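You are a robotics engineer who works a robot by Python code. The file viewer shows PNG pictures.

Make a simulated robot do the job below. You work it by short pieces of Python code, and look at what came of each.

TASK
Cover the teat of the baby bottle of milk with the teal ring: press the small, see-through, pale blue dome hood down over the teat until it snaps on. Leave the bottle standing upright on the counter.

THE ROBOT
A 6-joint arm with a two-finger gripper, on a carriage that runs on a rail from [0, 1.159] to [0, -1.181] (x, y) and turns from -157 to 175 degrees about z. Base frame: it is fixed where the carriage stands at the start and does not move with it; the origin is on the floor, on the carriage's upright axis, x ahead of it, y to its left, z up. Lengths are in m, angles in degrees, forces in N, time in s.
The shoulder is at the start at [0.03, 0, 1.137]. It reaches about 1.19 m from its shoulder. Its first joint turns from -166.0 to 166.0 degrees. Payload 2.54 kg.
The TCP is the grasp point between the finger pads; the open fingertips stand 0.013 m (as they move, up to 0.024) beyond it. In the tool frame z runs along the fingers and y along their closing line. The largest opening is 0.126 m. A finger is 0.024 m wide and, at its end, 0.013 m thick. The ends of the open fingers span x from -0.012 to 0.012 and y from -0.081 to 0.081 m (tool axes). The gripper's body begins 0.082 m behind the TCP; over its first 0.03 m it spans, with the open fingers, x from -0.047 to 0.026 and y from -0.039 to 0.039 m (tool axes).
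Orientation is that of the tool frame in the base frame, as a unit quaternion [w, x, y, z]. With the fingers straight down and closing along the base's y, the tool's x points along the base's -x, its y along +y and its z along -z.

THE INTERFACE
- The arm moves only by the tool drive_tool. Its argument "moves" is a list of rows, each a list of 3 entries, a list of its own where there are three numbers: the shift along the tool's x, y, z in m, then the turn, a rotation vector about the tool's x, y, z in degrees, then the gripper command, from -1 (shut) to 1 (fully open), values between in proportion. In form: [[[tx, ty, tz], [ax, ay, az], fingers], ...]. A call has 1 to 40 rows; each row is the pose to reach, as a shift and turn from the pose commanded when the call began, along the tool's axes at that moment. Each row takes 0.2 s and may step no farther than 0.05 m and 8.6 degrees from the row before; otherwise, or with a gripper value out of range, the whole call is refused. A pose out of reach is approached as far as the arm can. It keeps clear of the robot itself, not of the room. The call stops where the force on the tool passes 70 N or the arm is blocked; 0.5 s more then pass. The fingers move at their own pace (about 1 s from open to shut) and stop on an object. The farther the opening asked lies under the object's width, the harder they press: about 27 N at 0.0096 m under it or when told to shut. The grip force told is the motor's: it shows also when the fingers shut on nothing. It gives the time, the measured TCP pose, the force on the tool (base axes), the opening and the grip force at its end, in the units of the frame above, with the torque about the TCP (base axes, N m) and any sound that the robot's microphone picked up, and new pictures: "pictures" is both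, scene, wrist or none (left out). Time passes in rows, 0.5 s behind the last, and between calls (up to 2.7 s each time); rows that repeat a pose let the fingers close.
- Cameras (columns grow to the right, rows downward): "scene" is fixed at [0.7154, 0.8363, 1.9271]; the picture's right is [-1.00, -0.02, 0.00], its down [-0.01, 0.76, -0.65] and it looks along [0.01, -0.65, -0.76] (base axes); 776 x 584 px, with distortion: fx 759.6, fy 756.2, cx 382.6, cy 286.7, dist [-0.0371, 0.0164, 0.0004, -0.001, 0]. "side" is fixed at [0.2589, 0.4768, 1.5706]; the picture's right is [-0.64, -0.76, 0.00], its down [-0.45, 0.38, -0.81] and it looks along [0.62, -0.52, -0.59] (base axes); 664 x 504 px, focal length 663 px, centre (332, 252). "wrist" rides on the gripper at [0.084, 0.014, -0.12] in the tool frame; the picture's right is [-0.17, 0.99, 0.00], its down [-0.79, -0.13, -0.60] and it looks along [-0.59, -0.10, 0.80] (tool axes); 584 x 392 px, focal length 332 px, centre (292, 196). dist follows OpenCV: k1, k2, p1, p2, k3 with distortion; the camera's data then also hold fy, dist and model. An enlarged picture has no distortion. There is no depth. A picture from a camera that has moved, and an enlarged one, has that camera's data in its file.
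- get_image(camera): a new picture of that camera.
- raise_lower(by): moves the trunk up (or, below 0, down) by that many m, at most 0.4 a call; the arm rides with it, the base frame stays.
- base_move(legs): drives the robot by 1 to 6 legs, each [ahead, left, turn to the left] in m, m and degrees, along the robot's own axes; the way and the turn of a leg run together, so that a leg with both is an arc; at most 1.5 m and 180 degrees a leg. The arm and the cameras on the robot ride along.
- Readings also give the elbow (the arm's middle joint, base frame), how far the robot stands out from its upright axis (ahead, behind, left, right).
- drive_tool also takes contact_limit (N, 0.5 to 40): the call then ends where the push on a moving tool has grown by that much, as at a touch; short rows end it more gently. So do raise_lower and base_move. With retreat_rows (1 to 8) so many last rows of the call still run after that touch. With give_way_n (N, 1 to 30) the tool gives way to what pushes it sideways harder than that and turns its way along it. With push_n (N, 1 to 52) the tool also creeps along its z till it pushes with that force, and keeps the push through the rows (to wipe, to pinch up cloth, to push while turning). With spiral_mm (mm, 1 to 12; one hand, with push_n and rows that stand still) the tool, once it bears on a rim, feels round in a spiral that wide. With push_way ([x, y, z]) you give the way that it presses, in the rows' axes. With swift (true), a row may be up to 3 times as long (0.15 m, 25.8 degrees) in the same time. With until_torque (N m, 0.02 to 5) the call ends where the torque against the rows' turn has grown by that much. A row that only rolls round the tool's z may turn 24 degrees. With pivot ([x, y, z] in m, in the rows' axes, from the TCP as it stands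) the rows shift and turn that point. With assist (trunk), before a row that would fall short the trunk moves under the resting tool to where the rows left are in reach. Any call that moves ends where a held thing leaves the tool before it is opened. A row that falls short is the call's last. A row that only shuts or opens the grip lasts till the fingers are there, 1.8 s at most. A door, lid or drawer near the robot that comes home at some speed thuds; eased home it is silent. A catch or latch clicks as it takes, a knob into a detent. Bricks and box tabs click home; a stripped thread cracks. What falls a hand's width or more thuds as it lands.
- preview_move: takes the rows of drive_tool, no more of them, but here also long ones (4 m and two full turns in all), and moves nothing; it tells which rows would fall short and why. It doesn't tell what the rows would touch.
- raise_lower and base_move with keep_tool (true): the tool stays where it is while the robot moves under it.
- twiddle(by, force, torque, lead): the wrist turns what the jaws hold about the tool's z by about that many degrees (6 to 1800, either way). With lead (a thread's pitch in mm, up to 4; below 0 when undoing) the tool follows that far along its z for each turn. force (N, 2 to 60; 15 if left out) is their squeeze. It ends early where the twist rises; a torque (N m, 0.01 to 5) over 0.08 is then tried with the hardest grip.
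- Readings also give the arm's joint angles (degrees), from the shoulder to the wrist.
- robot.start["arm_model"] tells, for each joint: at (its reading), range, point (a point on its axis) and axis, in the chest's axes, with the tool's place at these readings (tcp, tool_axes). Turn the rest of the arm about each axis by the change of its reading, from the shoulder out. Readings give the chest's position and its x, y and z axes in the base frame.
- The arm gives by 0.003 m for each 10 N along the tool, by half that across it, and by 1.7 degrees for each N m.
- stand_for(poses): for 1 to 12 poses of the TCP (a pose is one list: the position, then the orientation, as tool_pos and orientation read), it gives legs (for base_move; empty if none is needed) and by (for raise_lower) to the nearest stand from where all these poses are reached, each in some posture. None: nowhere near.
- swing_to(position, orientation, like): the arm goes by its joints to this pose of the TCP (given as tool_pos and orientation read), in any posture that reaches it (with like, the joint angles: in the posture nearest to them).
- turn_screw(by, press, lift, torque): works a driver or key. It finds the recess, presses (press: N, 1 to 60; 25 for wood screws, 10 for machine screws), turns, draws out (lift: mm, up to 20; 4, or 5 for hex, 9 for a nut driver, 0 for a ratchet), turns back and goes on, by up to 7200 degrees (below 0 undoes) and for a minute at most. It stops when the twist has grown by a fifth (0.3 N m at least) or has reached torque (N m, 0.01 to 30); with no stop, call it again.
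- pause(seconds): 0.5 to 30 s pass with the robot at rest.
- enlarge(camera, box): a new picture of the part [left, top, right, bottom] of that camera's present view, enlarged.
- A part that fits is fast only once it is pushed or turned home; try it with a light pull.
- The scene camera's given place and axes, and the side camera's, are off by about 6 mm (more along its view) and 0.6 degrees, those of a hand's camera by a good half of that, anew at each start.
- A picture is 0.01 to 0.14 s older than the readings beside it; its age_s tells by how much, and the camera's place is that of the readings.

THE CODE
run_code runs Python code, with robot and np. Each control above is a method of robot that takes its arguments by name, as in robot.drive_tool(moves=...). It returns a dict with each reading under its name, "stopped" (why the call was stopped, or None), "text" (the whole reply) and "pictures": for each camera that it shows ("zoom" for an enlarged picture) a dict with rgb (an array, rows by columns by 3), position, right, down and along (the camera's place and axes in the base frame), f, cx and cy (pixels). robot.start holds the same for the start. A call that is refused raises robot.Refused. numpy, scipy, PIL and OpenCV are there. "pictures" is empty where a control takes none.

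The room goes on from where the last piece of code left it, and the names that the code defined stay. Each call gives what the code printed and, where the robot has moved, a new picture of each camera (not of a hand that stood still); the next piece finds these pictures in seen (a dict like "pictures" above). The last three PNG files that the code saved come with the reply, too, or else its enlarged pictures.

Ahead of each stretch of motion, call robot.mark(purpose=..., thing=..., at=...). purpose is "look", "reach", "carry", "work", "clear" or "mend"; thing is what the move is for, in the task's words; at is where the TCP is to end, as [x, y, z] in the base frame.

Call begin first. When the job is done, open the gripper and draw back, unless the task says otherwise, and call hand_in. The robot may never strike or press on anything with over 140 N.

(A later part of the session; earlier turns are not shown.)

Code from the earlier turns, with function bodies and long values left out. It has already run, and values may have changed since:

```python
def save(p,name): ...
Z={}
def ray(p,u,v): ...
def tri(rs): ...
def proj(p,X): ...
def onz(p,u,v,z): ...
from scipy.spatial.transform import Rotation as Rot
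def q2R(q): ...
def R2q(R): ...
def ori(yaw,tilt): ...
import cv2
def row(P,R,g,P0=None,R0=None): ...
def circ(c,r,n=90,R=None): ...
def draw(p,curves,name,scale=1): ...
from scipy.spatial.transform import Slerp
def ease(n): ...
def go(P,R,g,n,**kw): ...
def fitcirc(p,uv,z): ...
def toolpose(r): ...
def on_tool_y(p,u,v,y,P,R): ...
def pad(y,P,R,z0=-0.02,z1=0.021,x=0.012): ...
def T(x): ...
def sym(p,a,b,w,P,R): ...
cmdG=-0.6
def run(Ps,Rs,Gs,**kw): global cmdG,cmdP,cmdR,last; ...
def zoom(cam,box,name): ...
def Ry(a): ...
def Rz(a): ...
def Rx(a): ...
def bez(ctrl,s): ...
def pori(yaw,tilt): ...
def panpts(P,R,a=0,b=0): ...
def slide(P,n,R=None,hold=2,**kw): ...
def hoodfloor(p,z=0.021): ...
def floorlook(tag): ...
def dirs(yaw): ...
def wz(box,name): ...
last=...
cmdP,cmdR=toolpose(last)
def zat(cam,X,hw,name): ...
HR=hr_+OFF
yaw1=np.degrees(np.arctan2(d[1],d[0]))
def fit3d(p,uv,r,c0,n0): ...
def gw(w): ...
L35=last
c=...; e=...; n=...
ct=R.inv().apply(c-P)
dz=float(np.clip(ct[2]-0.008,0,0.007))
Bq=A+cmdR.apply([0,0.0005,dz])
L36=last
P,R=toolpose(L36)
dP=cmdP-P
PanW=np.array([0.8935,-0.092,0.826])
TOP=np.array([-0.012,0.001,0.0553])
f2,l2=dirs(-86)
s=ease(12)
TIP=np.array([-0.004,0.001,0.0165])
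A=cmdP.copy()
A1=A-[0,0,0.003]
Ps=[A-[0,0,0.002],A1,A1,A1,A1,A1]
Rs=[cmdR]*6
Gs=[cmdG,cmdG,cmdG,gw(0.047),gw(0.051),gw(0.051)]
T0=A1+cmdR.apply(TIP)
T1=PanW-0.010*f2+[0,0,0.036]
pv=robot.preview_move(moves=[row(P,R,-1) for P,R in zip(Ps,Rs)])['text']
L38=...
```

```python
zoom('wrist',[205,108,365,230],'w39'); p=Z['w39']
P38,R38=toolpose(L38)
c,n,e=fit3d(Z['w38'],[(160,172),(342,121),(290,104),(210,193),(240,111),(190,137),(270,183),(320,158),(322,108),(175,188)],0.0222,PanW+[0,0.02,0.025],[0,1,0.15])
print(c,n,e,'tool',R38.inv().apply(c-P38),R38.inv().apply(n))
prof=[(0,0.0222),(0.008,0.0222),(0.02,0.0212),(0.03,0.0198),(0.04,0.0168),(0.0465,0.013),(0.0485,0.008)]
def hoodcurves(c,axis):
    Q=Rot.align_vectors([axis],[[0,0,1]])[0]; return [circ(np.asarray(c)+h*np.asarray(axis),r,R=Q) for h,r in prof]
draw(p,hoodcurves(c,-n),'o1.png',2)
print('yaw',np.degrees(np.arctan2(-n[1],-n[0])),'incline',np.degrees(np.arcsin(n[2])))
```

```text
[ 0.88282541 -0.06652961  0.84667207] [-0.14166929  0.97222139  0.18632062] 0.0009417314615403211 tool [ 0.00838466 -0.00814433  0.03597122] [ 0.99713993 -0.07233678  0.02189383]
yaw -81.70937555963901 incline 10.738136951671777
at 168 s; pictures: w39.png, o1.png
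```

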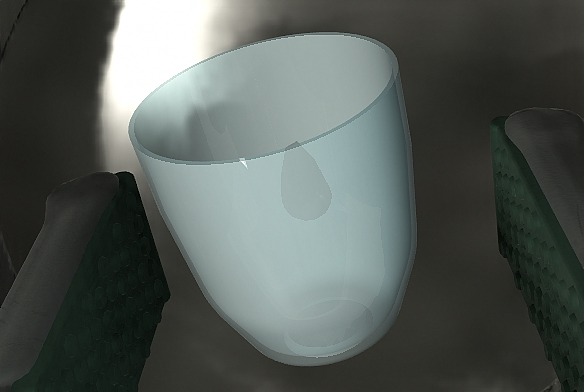

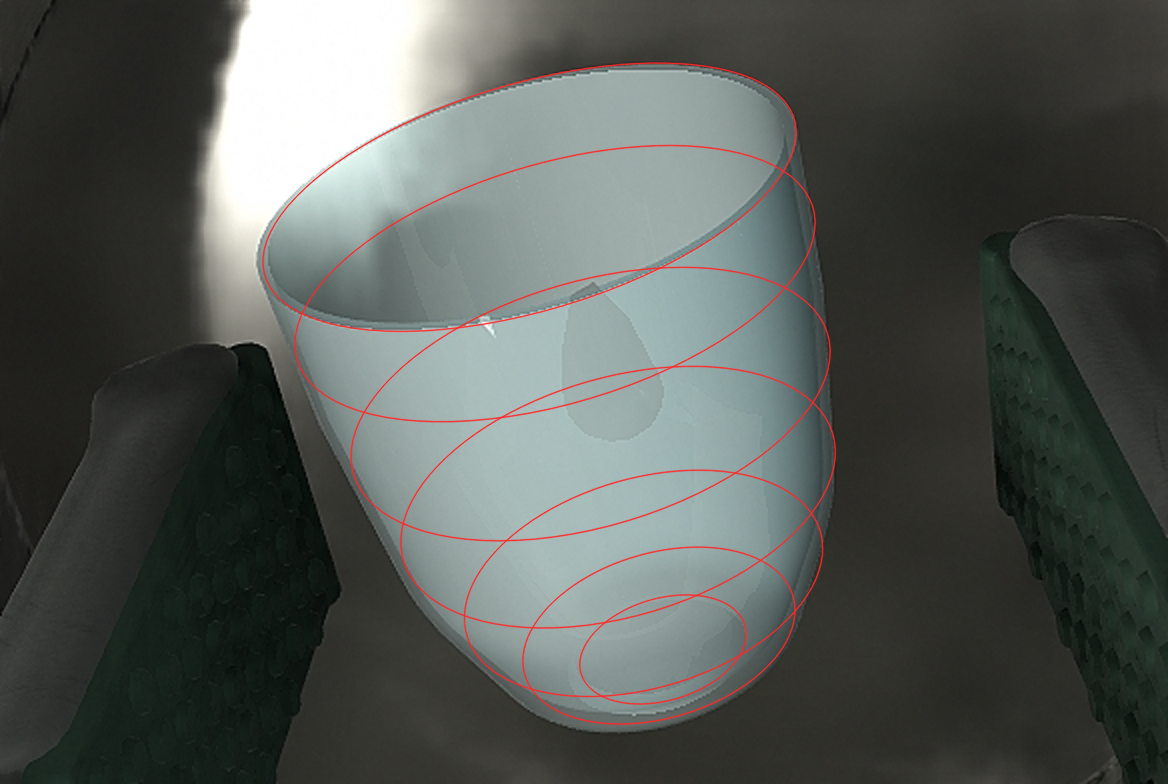

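```python
Hc=P38+R38.apply([-0.0043,-0.007,0.0347]); Rn=ori(-82,-11)
Gt=Hc-Rn.apply([-0.004,0.001,0.0065])+(cmdP-P38)
robot.mark(purpose='reach',thing='pale blue dome hood',at=Gt.round(4).tolist())
A=cmdP.copy(); D=cmdR.inv().apply(Gt-A); sl=Slerp([0,1],Rot.concatenate([cmdR,Rn]))
ky=[0.25,0.7,1,1,1,1,1,1]; kz=[0,0.03,0.15,0.38,0.63,0.85,0.97,1]
run([A+cmdR.apply(D*[a,a,b]) for a,b in zip(ky,kz)],[sl(a) for a in ky],[cmdG]*8,contact_limit=3)
zoom('wrist',[160,70,430,271],'w40'); zat('scene',PanW+[0,0,0.06],65,'s40'); L40=last
```

```text
time: 170.1
tool_pos: [0.8833, -0.0766, 0.8522]
orientation: [-0.073, 0.653, 0.752, 0.062]
contact_force: [-0.9, -0.2, 0.1]
ft_torque: [0.01, -0.03, -0.02]
grip_width: 0.0533
grasp_force: 0.1
joint angles: [15.0, 63.9, 0.0, 108.9, 10.1, 94.4, 66.8]
elbow: [0.4171, 0.0107, 1.2148]
joints allow a turn about the tool's z of: [100.0, -230.0]
trunk travel left (down, up): [-0.241, 0.249]
robot x, y, heading: [-0.0033, 0.1197, -0.6]
stands out: [0.939, 0.238, 1.271, 1.531]
chest position: [-0.0004, 0.1183, 1.0205]
chest axes: [[0.9999, -0.0104, 0.0], [0.0104, 0.9999, 0.0], [0.0, 0.0, 1.0]]
cmd [ 0.8832 -0.0766  0.8513] [-0.0723  0.653   0.7512  0.0629]
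at 170 s; pictures: scene, wrist, side, w40.png, s40.png
```

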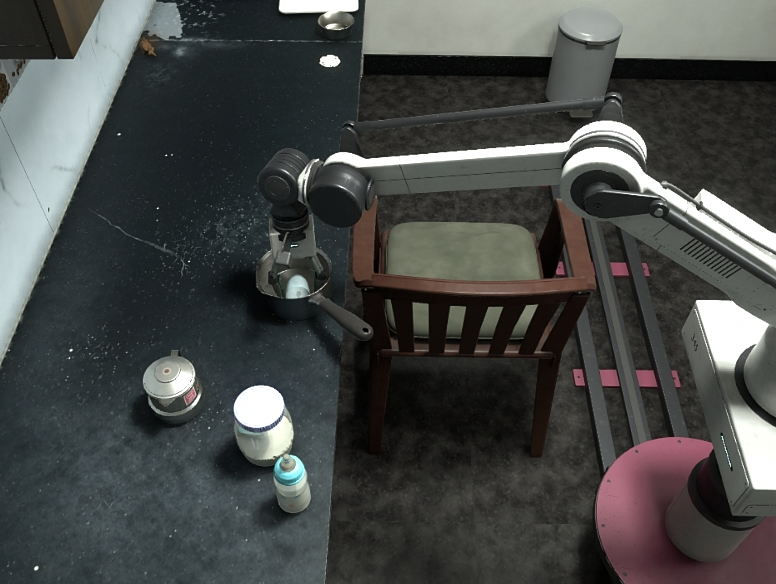

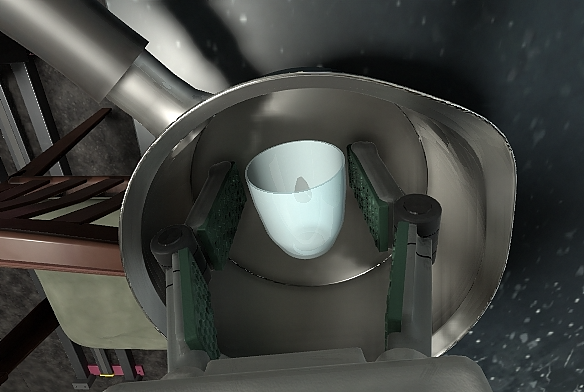

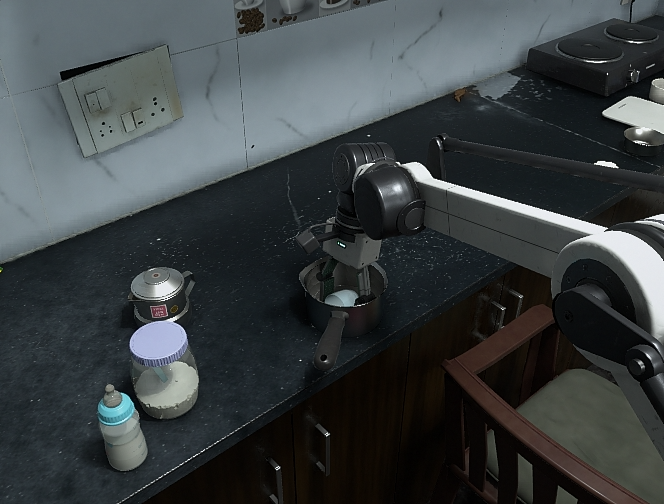

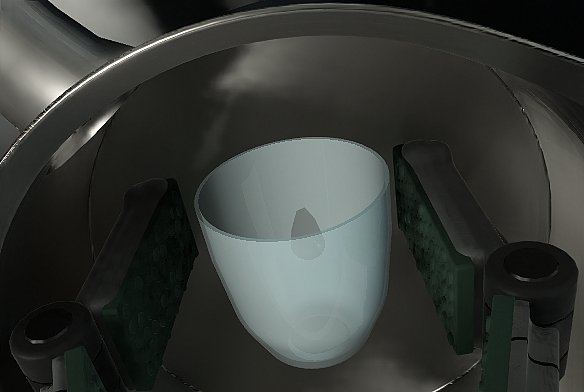

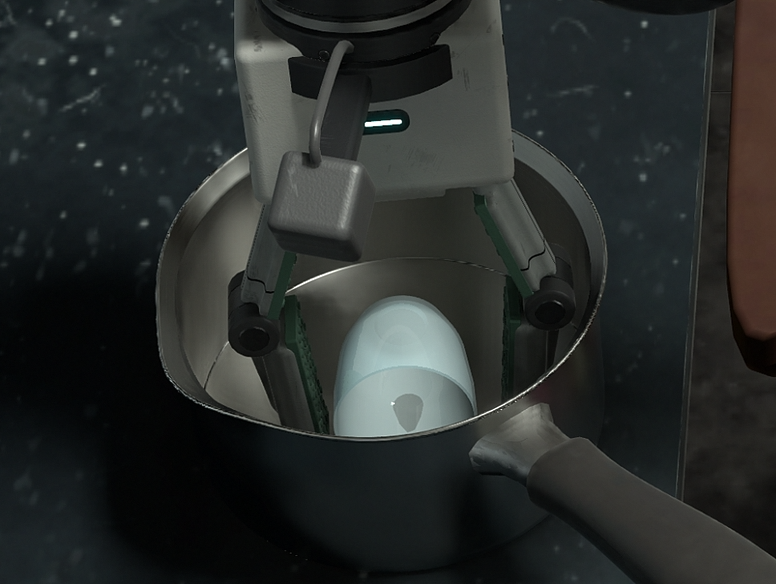

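```python
run([cmdP]*4,[cmdR]*4,[gw(w) for w in (0.049,0.0445,0.0398,0.0398)])
zoom('wrist',[200,125,400,270],'w41')
robot.mark(purpose='carry',thing='pale blue dome hood',at=[0.85,0.328,0.925])
go(cmdP+[0.003,-0.002,0.018],cmdR,cmdG,5)
last=robot.pause(seconds=2); print(last['text']); L42=last
zoom('wrist',[200,125,400,270],'w42')
```

```text
time: 171.2
tool_pos: [0.8833, -0.0767, 0.8522]
orientation: [-0.073, 0.653, 0.752, 0.062]
contact_force: [0.8, -0.5, 0.1]
mean force: [0.29, 0.35, 0.21]
ft_torque: [0.01, -0.01, 0.01]
grip_width: 0.0418
grasp_force: 7.7
joint angles: [15.0, 64.0, 0.0, 108.9, 10.1, 94.4, 66.8]
elbow: [0.4171, 0.0107, 1.2148]
joints allow a turn about the tool's z of: [100.0, -230.0]
trunk travel left (down, up): [-0.241, 0.249]
robot x, y, heading: [-0.0033, 0.1197, -0.6]
stands out: [0.939, 0.238, 1.271, 1.531]
chest position: [-0.0004, 0.1184, 1.0205]
chest axes: [[0.9999, -0.0104, 0.0], [0.0104, 0.9999, 0.0], [0.0, 0.0, 1.0]]
cmd [ 0.8832 -0.0766  0.8513] [-0.0723  0.653   0.7512  0.0629]
time: 172.6
tool_pos: [0.8852, -0.0772, 0.8706]
orientation: [-0.073, 0.653, 0.752, 0.062]
contact_force: [-0.1, -0.8, 0.1]
ft_torque: [0.01, 0.03, 0.01]
grip_width: 0.0418
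grasp_force: 6.7
joint angles: [15.0, 63.3, 0.0, 106.9, 10.1, 94.4, 66.8]
elbow: [0.4148, 0.0123, 1.2205]
joints allow a turn about the tool's z of: [100.0, -230.0]
trunk travel left (down, up): [-0.241, 0.249]
robot x, y, heading: [-0.0033, 0.1197, -0.6]
stands out: [0.941, 0.237, 1.271, 1.531]
chest position: [-0.0004, 0.1184, 1.0206]
chest axes: [[0.9999, -0.0104, 0.0], [0.0104, 0.9999, 0.0], [0.0, 0.0, 1.0]]
cmd [ 0.8862 -0.0786  0.8693] [-0.0723  0.653   0.7512  0.0629]
time: 174.6
tool_pos: [0.8852, -0.0771, 0.8706]
orientation: [-0.073, 0.653, 0.752, 0.062]
contact_force: [-0.4, -0.2, -1.4]
mean force: [0.04, 0.04, -0.38]
ft_torque: [-0.01, -0.03, -0.02]
grip_width: 0.0418
grasp_force: 7.0
joint angles: [15.0, 63.3, 0.0, 106.9, 10.1, 94.4, 66.8]
elbow: [0.4148, 0.0123, 1.2205]
trunk travel left (down, up): [-0.241, 0.249]
robot x, y, heading: [-0.0033, 0.1197, -0.6]
stands out: [0.941, 0.238, 1.271, 1.531]
chest position: [-0.0004, 0.1184, 1.0205]
chest axes: [[0.9999, -0.0104, 0.0], [0.0104, 0.9999, 0.0], [0.0, 0.0, 1.0]]
at 175 s; pictures: scene, wrist, side, w41.png, w42.png
```

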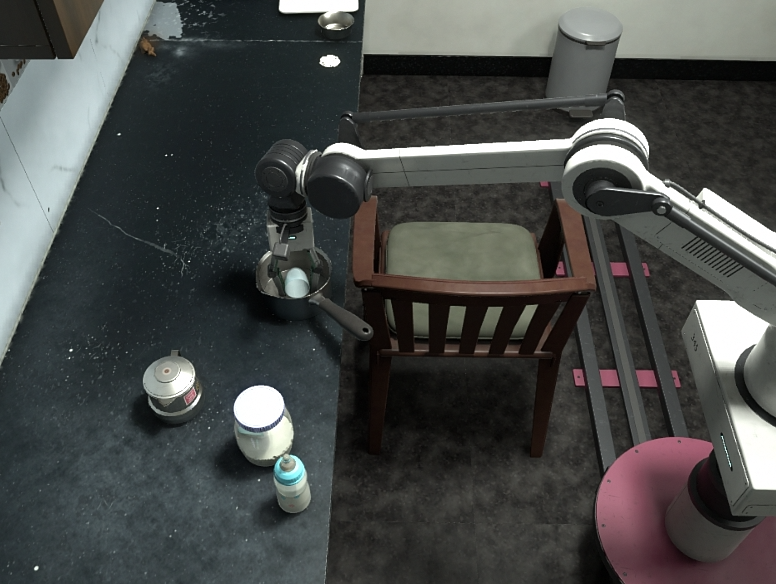

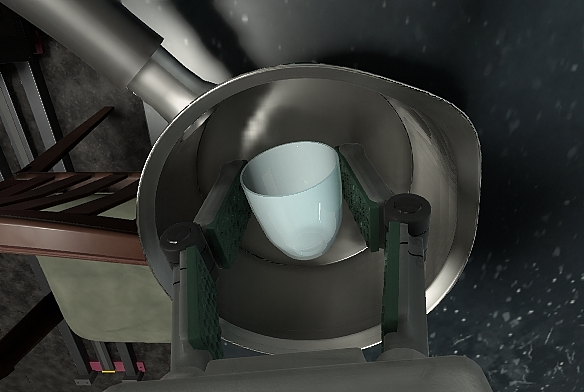

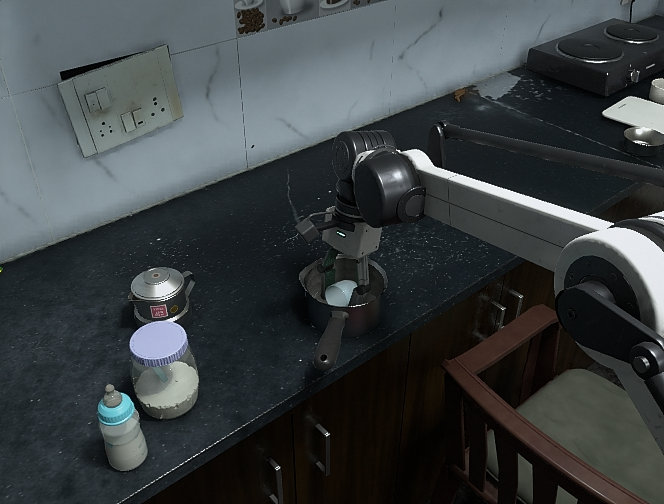

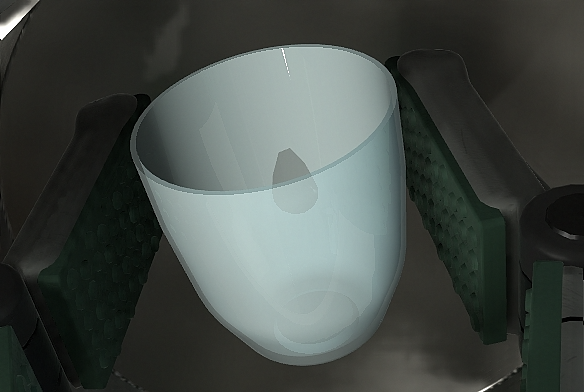

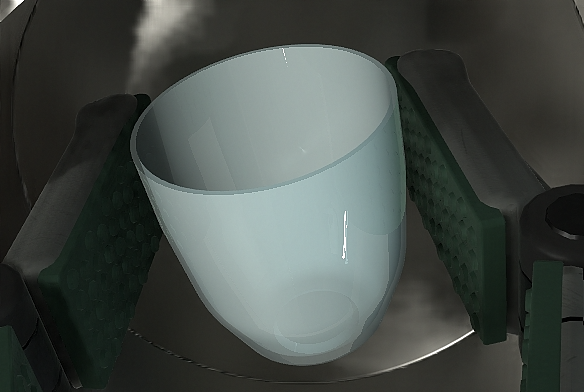

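```python
P42,R42=toolpose(L42)
def refine_ellipse(p,c,n,r,sel=None,win=6):
    im=cv2.GaussianBlur(np.asarray(p['rgb']).astype(np.float32).mean(2),(0,0),0.8)
    from scipy.ndimage import map_coordinates
    Q=Rot.align_vectors([n],[[0,0,1]])[0]; uv=proj(p,circ(c,r,73,Q))[:-1]; t=np.roll(uv,-1,0)-np.roll(uv,1,0); nr=np.stack([t[:,1],-t[:,0]],1); nr/=np.linalg.norm(nr,axis=1)[:,None]
    if ((uv-uv.mean(0))*nr).sum()<0: nr=-nr
    out=[]
    for a,b in zip(uv,nr):
        ss=np.arange(-win,win+.01,0.25); v=map_coordinates(im,[a[1]+ss*b[1],a[0]+ss*b[0]],order=1); g=-np.gradient(v)
        if sel is None or sel(a,b): out.append(a+b*ss[g.argmax()])
    return np.array(out)
pts=[(130,147),(399,92),(305,44),(215,195),(240,53),(175,86),(290,185),(360,152),(370,57),(155,182)]
c,n,e=fit3d(Z['w42'],pts,0.0224,P42,[0,1,0.15])
ed=refine_ellipse(Z['w42'],c,n,0.0224,sel=lambda a,b:b[1]<-0.1)
c,n,e=fit3d(Z['w42'],list(ed)+[(215,195),(290,185),(360,152),(155,182)]*4,0.0224,c,n)
HCt=R42.inv().apply(c-P42); HNt=R42.inv().apply(n); print(HCt,HNt,e)
draw(Z['w42'],hoodcurves(c,-n),'o1.png',2)
BOT=np.array([0.855,0.3247,0.0]); Rb=ori(-15,90)
H=BOT+[0,0,0.976]-Rb.apply(HCt+[0.003,0,0]); print(H)
s=ease(36); A=cmdP.copy()
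Ps=bez([A,A+[0,-0.02,0.13],A+[0,-0.01,0.24],H+[0,-0.12,0.09],H+[0,0,0.08],H],s)
sl=Slerp([0,1],Rot.concatenate([cmdR,Rb])); kk=np.clip((s-0.1)/0.82,0,1); kk=0.5*(kk+kk*kk*(3-2*kk)); Rs=[sl(k) for k in kk]
for P,R in list(zip(Ps,Rs))[1::2]: print(P.round(3),'cam',(P+R.apply([0.11,0.014,-0.125])).round(3),'wrist',(P+R.apply([0,0,-0.2357])).round(3))
print(max(np.degrees((a.inv()*b).magnitude()) for a,b in zip(Rs,Rs[1:])))
pv=robot.preview_move(moves=[row(P,R,-1) for P,R in zip(Ps,Rs)]+[row(H-[0,0,0.08],Rb,0)])['text'];print(pv)
```

```text
[ 0.00794202 -0.00094155  0.00699902] [ 0.99909931 -0.04177941  0.00741976] 0.00019942363828840196
[0.84848315 0.32742095 0.98694202]
[ 0.886 -0.079  0.874] cam [0.888 0.006 1.017] wrist [ 0.892 -0.124  1.105]
[ 0.886 -0.081  0.887] cam [0.888 0.004 1.03 ] wrist [ 0.892 -0.126  1.118]
[ 0.886 -0.083  0.908] cam [0.888 0.002 1.051] wrist [ 0.892 -0.128  1.139]
[ 0.886 -0.083  0.937] cam [0.885 0.004 1.079] wrist [ 0.889 -0.124  1.169]
[ 0.885 -0.076  0.972] cam [0.872 0.02  1.107] wrist [ 0.875 -0.101  1.206]
[ 0.882 -0.056  1.007] cam [0.851 0.053 1.13 ] wrist [ 0.852 -0.058  1.241]
[ 0.878 -0.02   1.035] cam [0.824 0.1   1.137] wrist [0.819 0.005 1.262]
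[0.873 0.024 1.053] cam [0.794 0.153 1.125] wrist [0.778 0.079 1.262]
[0.868 0.073 1.063] cam [0.766 0.201 1.097] wrist [0.735 0.15  1.242]
[0.863 0.123 1.067] cam [0.745 0.241 1.061] wrist [0.695 0.212 1.206]
[0.859 0.172 1.066] cam [0.733 0.273 1.023] wrist [0.664 0.262 1.163]
[0.855 0.217 1.061] cam [0.729 0.299 0.989] wrist [0.643 0.301 1.12 ]
[0.852 0.257 1.052] cam [0.729 0.322 0.96 ] wrist [0.63  0.332 1.081]
[0.85  0.29  1.039] cam [0.731 0.343 0.934] wrist [0.624 0.356 1.048]
[0.849 0.314 1.022] cam [0.732 0.36  0.912] wrist [0.621 0.375 1.022]
[0.849 0.325 1.004] cam [0.731 0.371 0.894] wrist [0.621 0.386 1.004]
[0.848 0.327 0.991] cam [0.731 0.373 0.881] wrist [0.621 0.388 0.991]
[0.848 0.327 0.987] cam [0.731 0.373 0.877] wrist [0.621 0.388 0.987]
7.693207532335184
every row is in reach
at 175 s; pictures: scene, wrist, side, o1.png
```

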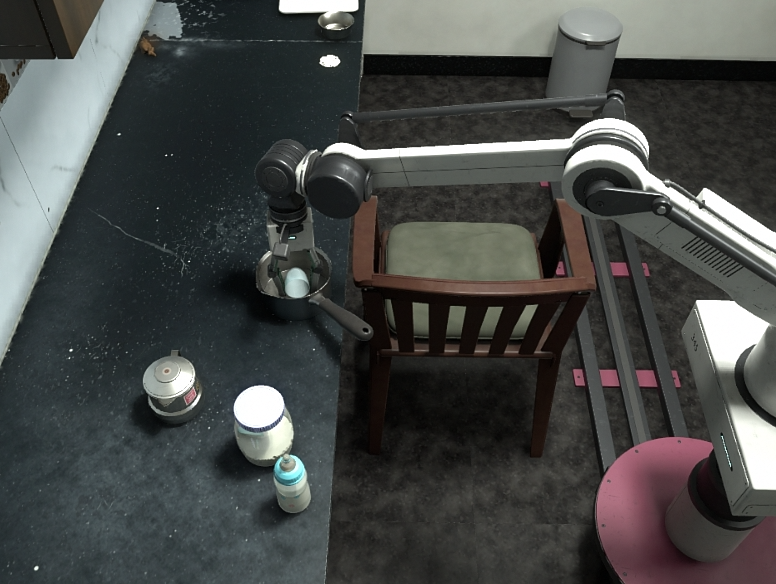

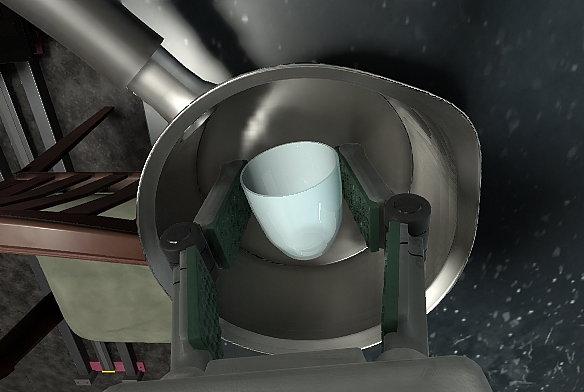

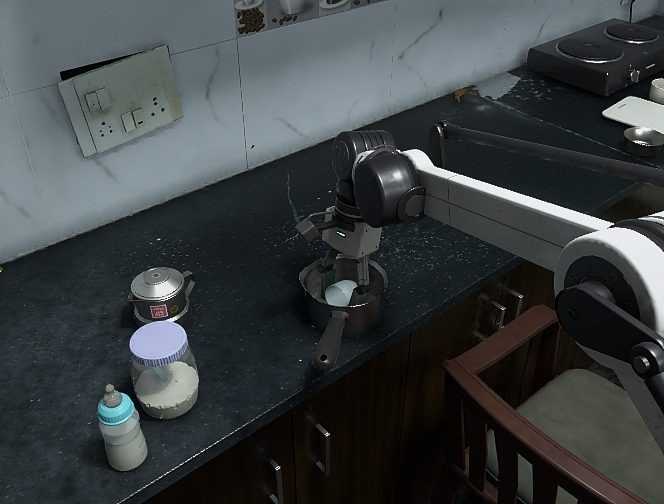

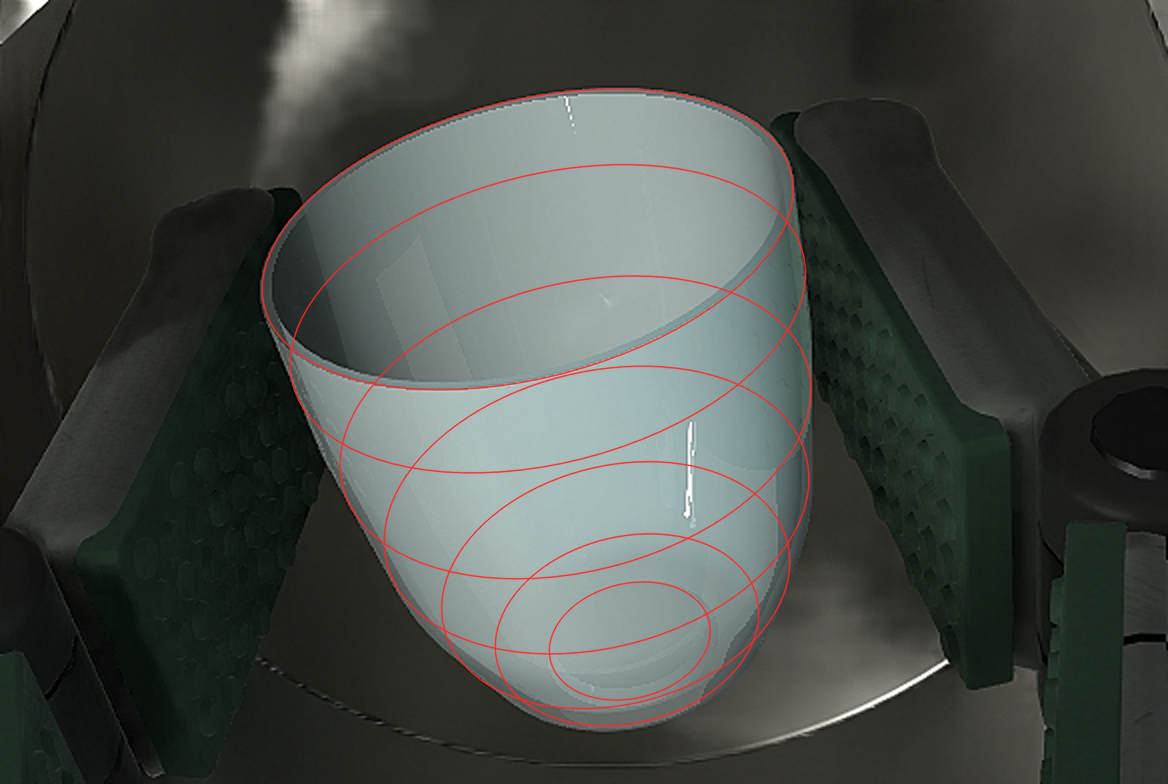

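```python
Rb=ori(-15,90)*Rot.align_vectors([[1,0,0]],[HNt])[0]; print(Rb.apply(HNt))
sl=Slerp([0,1],Rot.concatenate([cmdR,Rb])); Rs=[sl(k) for k in kk]
run(Ps,Rs,[cmdG]*len(Ps)); L43=last
zat('scene',[0.86,0.324,0.965],66,'s43'); zat('side',[0.86,0.324,0.965],75,'d43'); zoom('wrist',[130,30,470,265],'w43')
```

```text
[ 6.54342628e-17 -7.99731498e-18 -1.00000000e+00]
time: 182.0
tool_pos: [0.8471, 0.3288, 0.9878]
orientation: [0.699, 0.106, 0.703, -0.076]
contact_force: [0.1, 0.1, 0.6]
ft_torque: [-0.02, 0.0, -0.01]
grip_width: 0.0418
grasp_force: 7.4
joint angles: [-25.2, 45.6, 0.0, 146.4, -89.1, 39.3, 91.6]
elbow: [0.3198, 0.2503, 1.3361]
joints allow a turn about the tool's z of: [80.0, -260.0]
trunk travel left (down, up): [-0.241, 0.249]
robot x, y, heading: [-0.0033, 0.1197, -0.6]
stands out: [0.878, 0.238, 1.271, 1.531]
chest position: [-0.0004, 0.1184, 1.0205]
chest axes: [[0.9999, -0.0104, 0.0], [0.0104, 0.9999, 0.0], [0.0, 0.0, 1.0]]
cmd [0.8485 0.3274 0.9869] [ 0.7002  0.1073  0.7016 -0.0773]
at 182 s; pictures: scene, wrist, side, s43.png, d43.png, w43.png
```

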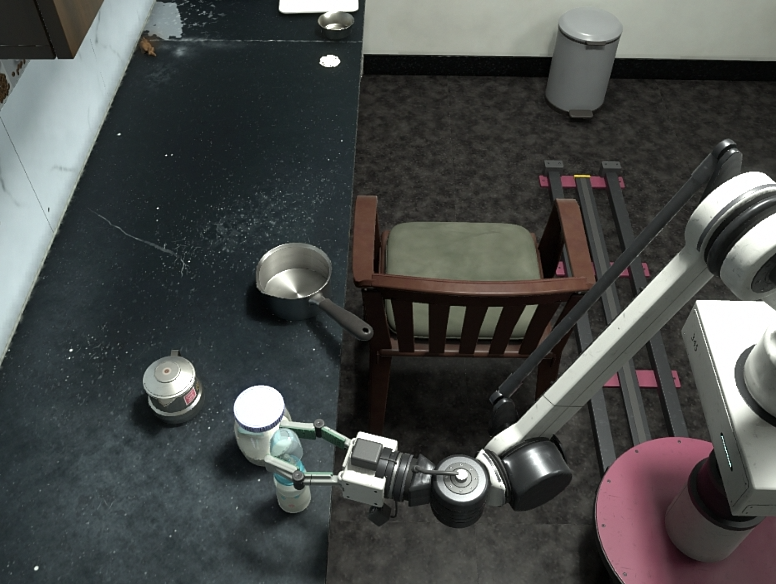

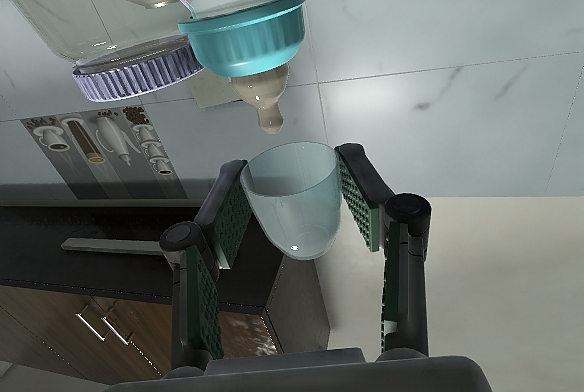

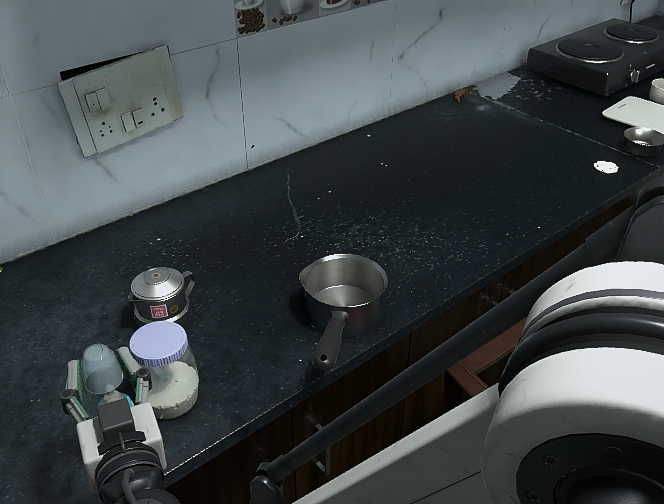

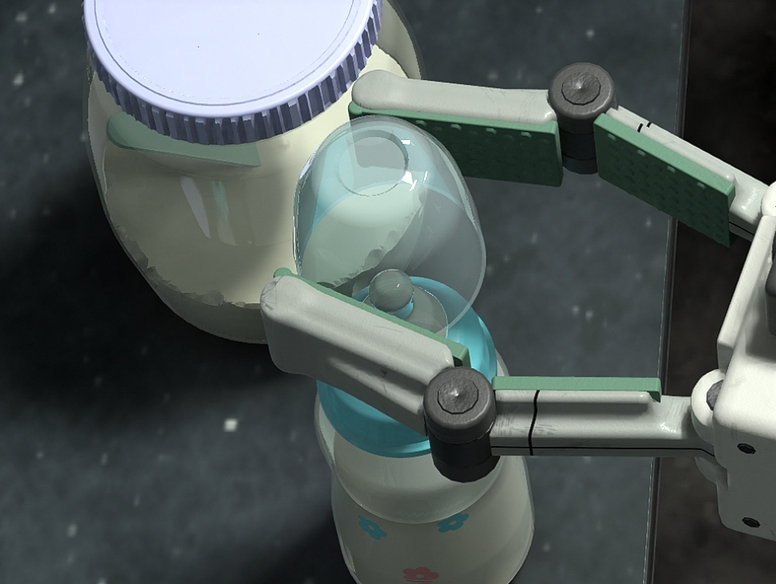

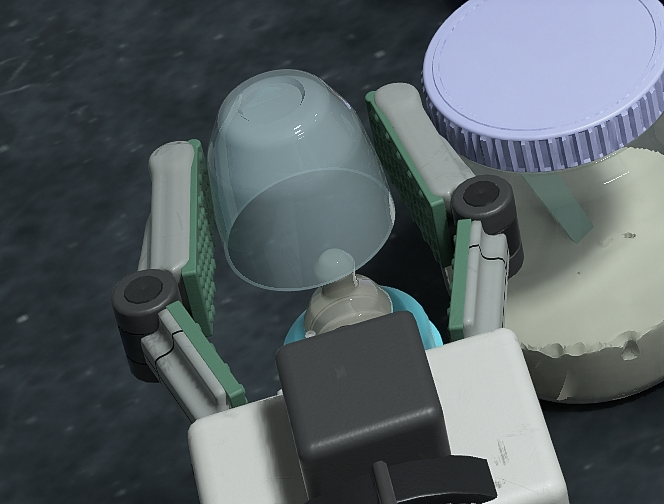

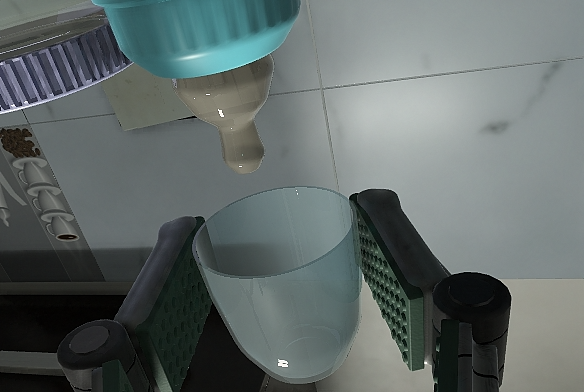

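```python
P43,R43=toolpose(L43)
teat,e=tri([ray(Z['s43'],391,290),ray(Z['d43'],335,267)]); print('teat',teat,e)
top,e=tri([ray(Z['s43'],372,163),ray(Z['d43'],272,99)]); print('hood top',top,e)
rimS=[(485,255),(478,292),(462,315),(440,330),(298,262),(480,228)]
rimD=[(225,238),(396,218),(318,168),(302,292),(250,188),(372,180),(372,264),(245,277)]
for z in (0.982,0.985,0.988,0.991): print(z,fitcirc(Z['s43'],rimS,z),fitcirc(Z['d43'],rimD,z))
print('side 3d',fit3d(Z['d43'],rimD,0.0224,[0.86,0.324,0.985],[0,0,1]))
hc=P43+R43.apply(HCt); print('hood rim (wrist)',hc,R43.apply(HNt))
zoom('wrist',[165,0,375,141],'w43b')
fb,lb=dirs(-15)
o,d=ray(Z['w43'],243,154); X=o+d*((hc-o)@fb)/(d@fb); print('teat wrist at same depth',X,(X-hc)@lb)
```

```text
teat [0.85990291 0.32371825 0.96219593] [np.float64(0.0015), np.float64(0.0015)]
hood top [0.85727893 0.32813258 1.03087718] [np.float64(0.0013), np.float64(0.0013)]
0.982 (array([0.858 , 0.3252, 0.0223]), np.float64(0.00032)) (array([0.8569, 0.3291, 0.0229]), np.float64(0.00228))
0.985 (array([0.8576, 0.3269, 0.0222]), np.float64(0.00032)) (array([0.8539, 0.3299, 0.0227]), np.float64(0.00227))
0.988 (array([0.8571, 0.3285, 0.0221]), np.float64(0.00032)) (array([0.8508, 0.3306, 0.0226]), np.float64(0.00226))
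0.991 (array([0.8567, 0.3301, 0.022 ]), np.float64(0.00032)) (array([0.8478, 0.3314, 0.0225]), np.float64(0.00225))
side 3d (array([0.86665195, 0.3266662 , 0.97233886]), array([-0.11126919, -0.09492759,  0.98924614]), np.float64(0.0005403141150186648))
hood rim (wrist) [0.85362545 0.326445   0.97974886] [-3.64157971e-03  5.06715326e-04 -9.99993241e-01]
teat wrist at same depth [0.85339539 0.32558638 0.95889675] -0.0008889040170262009
at 182 s; pictures: w43b.png
```

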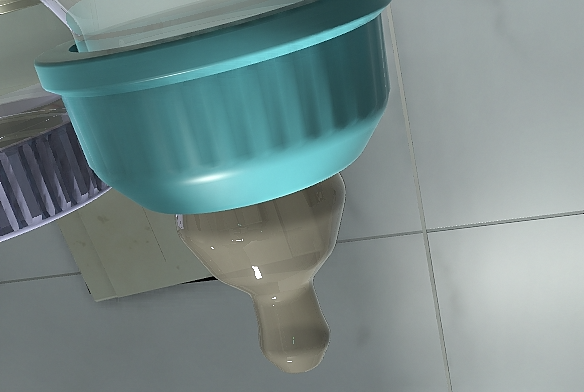

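```python
A=cmdP.copy(); Dh=0.0033*fb-0.002*lb
s=ease(8)
run([A+Dh*min(1,k*2.5)+np.array([0,0,-0.040])*k for k in s],[cmdR]*8,[cmdG]*8); L44=last
zat('scene',[0.86,0.324,0.945],65,'s44'); zat('side',[0.86,0.324,0.955],56,'d44'); zoom('wrist',[165,70,415,270],'w44')
```

```text
time: 184.0
tool_pos: [0.8505, 0.3252, 0.9458]
orientation: [0.699, 0.106, 0.703, -0.076]
contact_force: [-0.1, 0.7, -0.5]
ft_torque: [0.0, -0.03, -0.02]
grip_width: 0.0418
grasp_force: 7.2
joint angles: [-24.8, 50.2, 0.0, 150.1, -89.1, 39.0, 91.6]
elbow: [0.34, 0.2616, 1.3082]
joints allow a turn about the tool's z of: [80.0, -260.0]
trunk travel left (down, up): [-0.241, 0.249]
robot x, y, heading: [-0.0033, 0.1197, -0.6]
stands out: [0.881, 0.238, 1.271, 1.531]
chest position: [-0.0004, 0.1184, 1.0205]
chest axes: [[0.9999, -0.0104, 0.0], [0.0104, 0.9999, 0.0], [0.0, 0.0, 1.0]]
cmd [0.8512 0.3246 0.9469] [ 0.7002  0.1073  0.7016 -0.0773]
at 184 s; pictures: scene, wrist, side, s44.png, d44.png, w44.png
```

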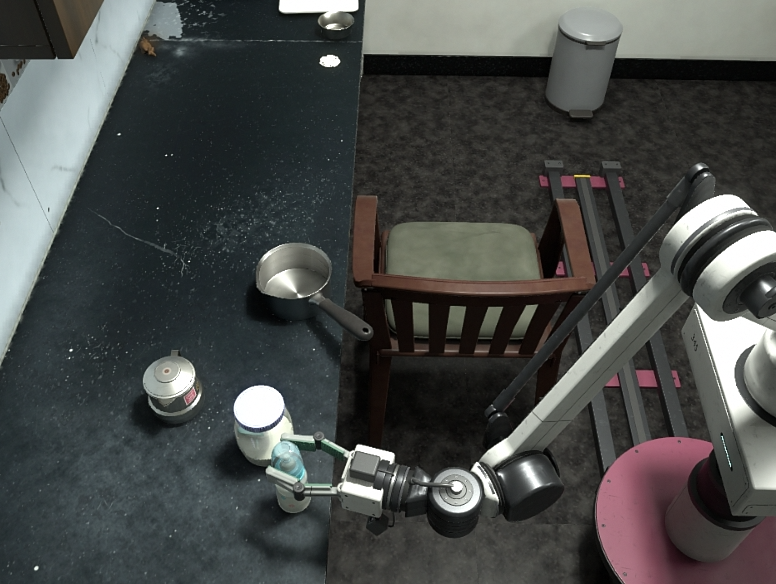

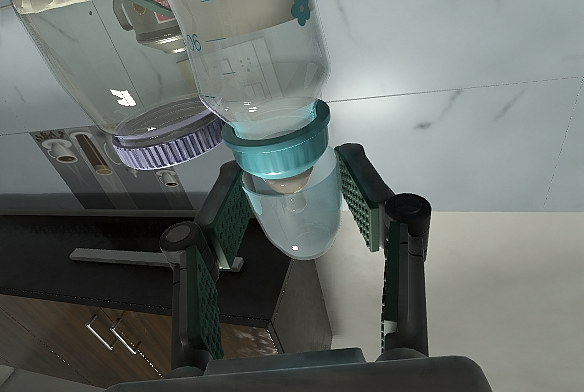

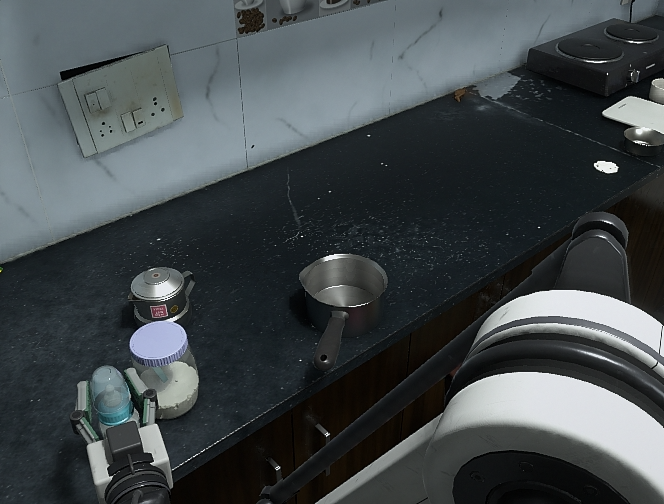

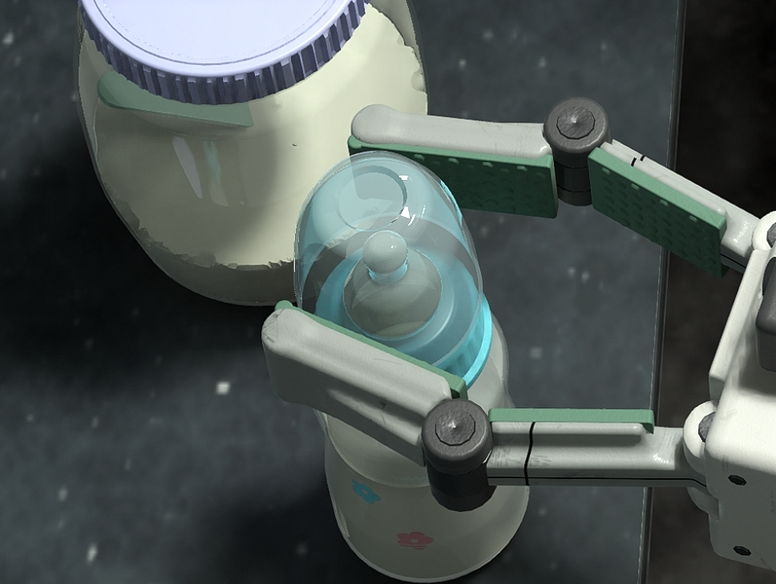

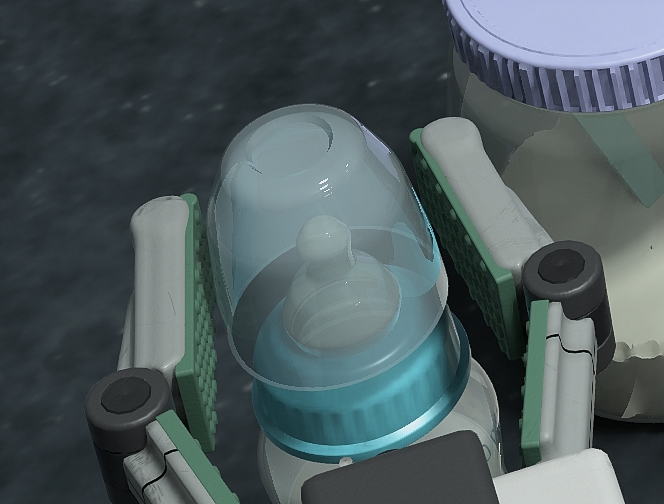

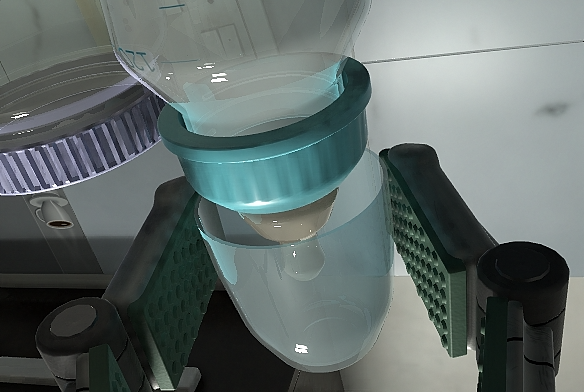

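```python
P44,R44=toolpose(L44)
teat,e=tri([ray(Z['s44'],385,251),ray(Z['d44'],324,242)]); print('teat',teat,e)
top,e=tri([ray(Z['s44'],371,199),ray(Z['d44'],289,146)]); print('hood top',top,e,(teat-top)@fb,(teat-top)@lb)
rimD=[(226,325),(449,296),(345,227),(330,391),(260,255),(415,242),(415,355),(258,376)]
flD=[(253,405),(470,357),(350,463),(290,450),(430,428),(462,392)]
for z in (0.939,0.941,0.943): print('rim',z,fitcirc(Z['d44'],rimD,z))
for z in (0.917,0.919,0.921): print('flange',z,fitcirc(Z['d44'],flD,z))
hc=P44+R44.apply(HCt); print('hood rim (wrist)',hc)
X,e=tri([ray(Z['w43'],243,154),ray(Z['w44'],304,259)]); print('teat wrist',X,e,(X-hc)@fb,(X-hc)@lb)
flW=[(157,127),(371,80),(200,149),(250,148),(300,135),(345,111),(355,59),(165,106)]
for z in (0.914,0.916,0.918): r_=fitcirc(Z['w44'],flW,z); print('flange w',z,r_,(np.r_[r_[0][:2],0]-hc)@fb,(np.r_[r_[0][:2],0]-hc)@lb)
```

```text
teat [0.85992575 0.32368562 0.96174078] [np.float64(0.0017), np.float64(0.0017)]
hood top [0.86040198 0.32517402 0.99012981] [np.float64(0.0015), np.float64(0.0015)] -7.477655726670014e-05 -0.0015609409655595462
rim 0.939 (array([0.8625, 0.3255, 0.0228]), np.float64(0.0018))
rim 0.941 (array([0.8606, 0.326 , 0.0227]), np.float64(0.00179))
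rim 0.943 (array([0.8587, 0.3265, 0.0227]), np.float64(0.00179))
flange 0.917 (array([0.8612, 0.3247, 0.0222]), np.float64(0.00059))
flange 0.919 (array([0.8594, 0.3252, 0.0222]), np.float64(0.00059))
flange 0.921 (array([0.8575, 0.3256, 0.0221]), np.float64(0.00058))
hood rim (wrist) [0.85702545 0.322845   0.93774886]
teat wrist [0.85276182 0.32509806 0.95877538] [np.float64(0.0007), np.float64(0.0007)] -0.004701494704021227 0.0010727873038730803
flange w 0.914 (array([0.8468, 0.3268, 0.021 ]), np.float64(0.00033)) -0.010900659587915107 0.001173698931019291
flange w 0.916 (array([0.8515, 0.3249, 0.0219]), np.float64(0.00034)) -0.005869052018661672 0.0005548893730519598
flange w 0.918 (array([0.8561, 0.3229, 0.0227]), np.float64(0.00036)) -0.0009081551275269757 -0.0001863946720545994
at 184 s; pictures: none, as the robot has not moved
```

```python
for k in ('d44','s44'):
    p=Z[k]; uv={'d44':((289,146),(324,242)),'s44':((371,199),(385,251))}[k]
    t_=onz(p,*uv[0],0.990); b_=onz(p,*uv[1],0.9618)
    draw(p,[circ(t_,0.0075),circ(t_-[0,0,0.0485],0.0224),circ([b_[0],b_[1],0.921],0.0222)],'o'+k+'.png',2)
draw(Z['w44'],[circ(hc,0.0224),circ([hc[0],hc[1],0.9184],0.0224)],'ow44.png',2)
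```

```text
at 184 s; pictures: od44.png, os44.png, ow44.png
```

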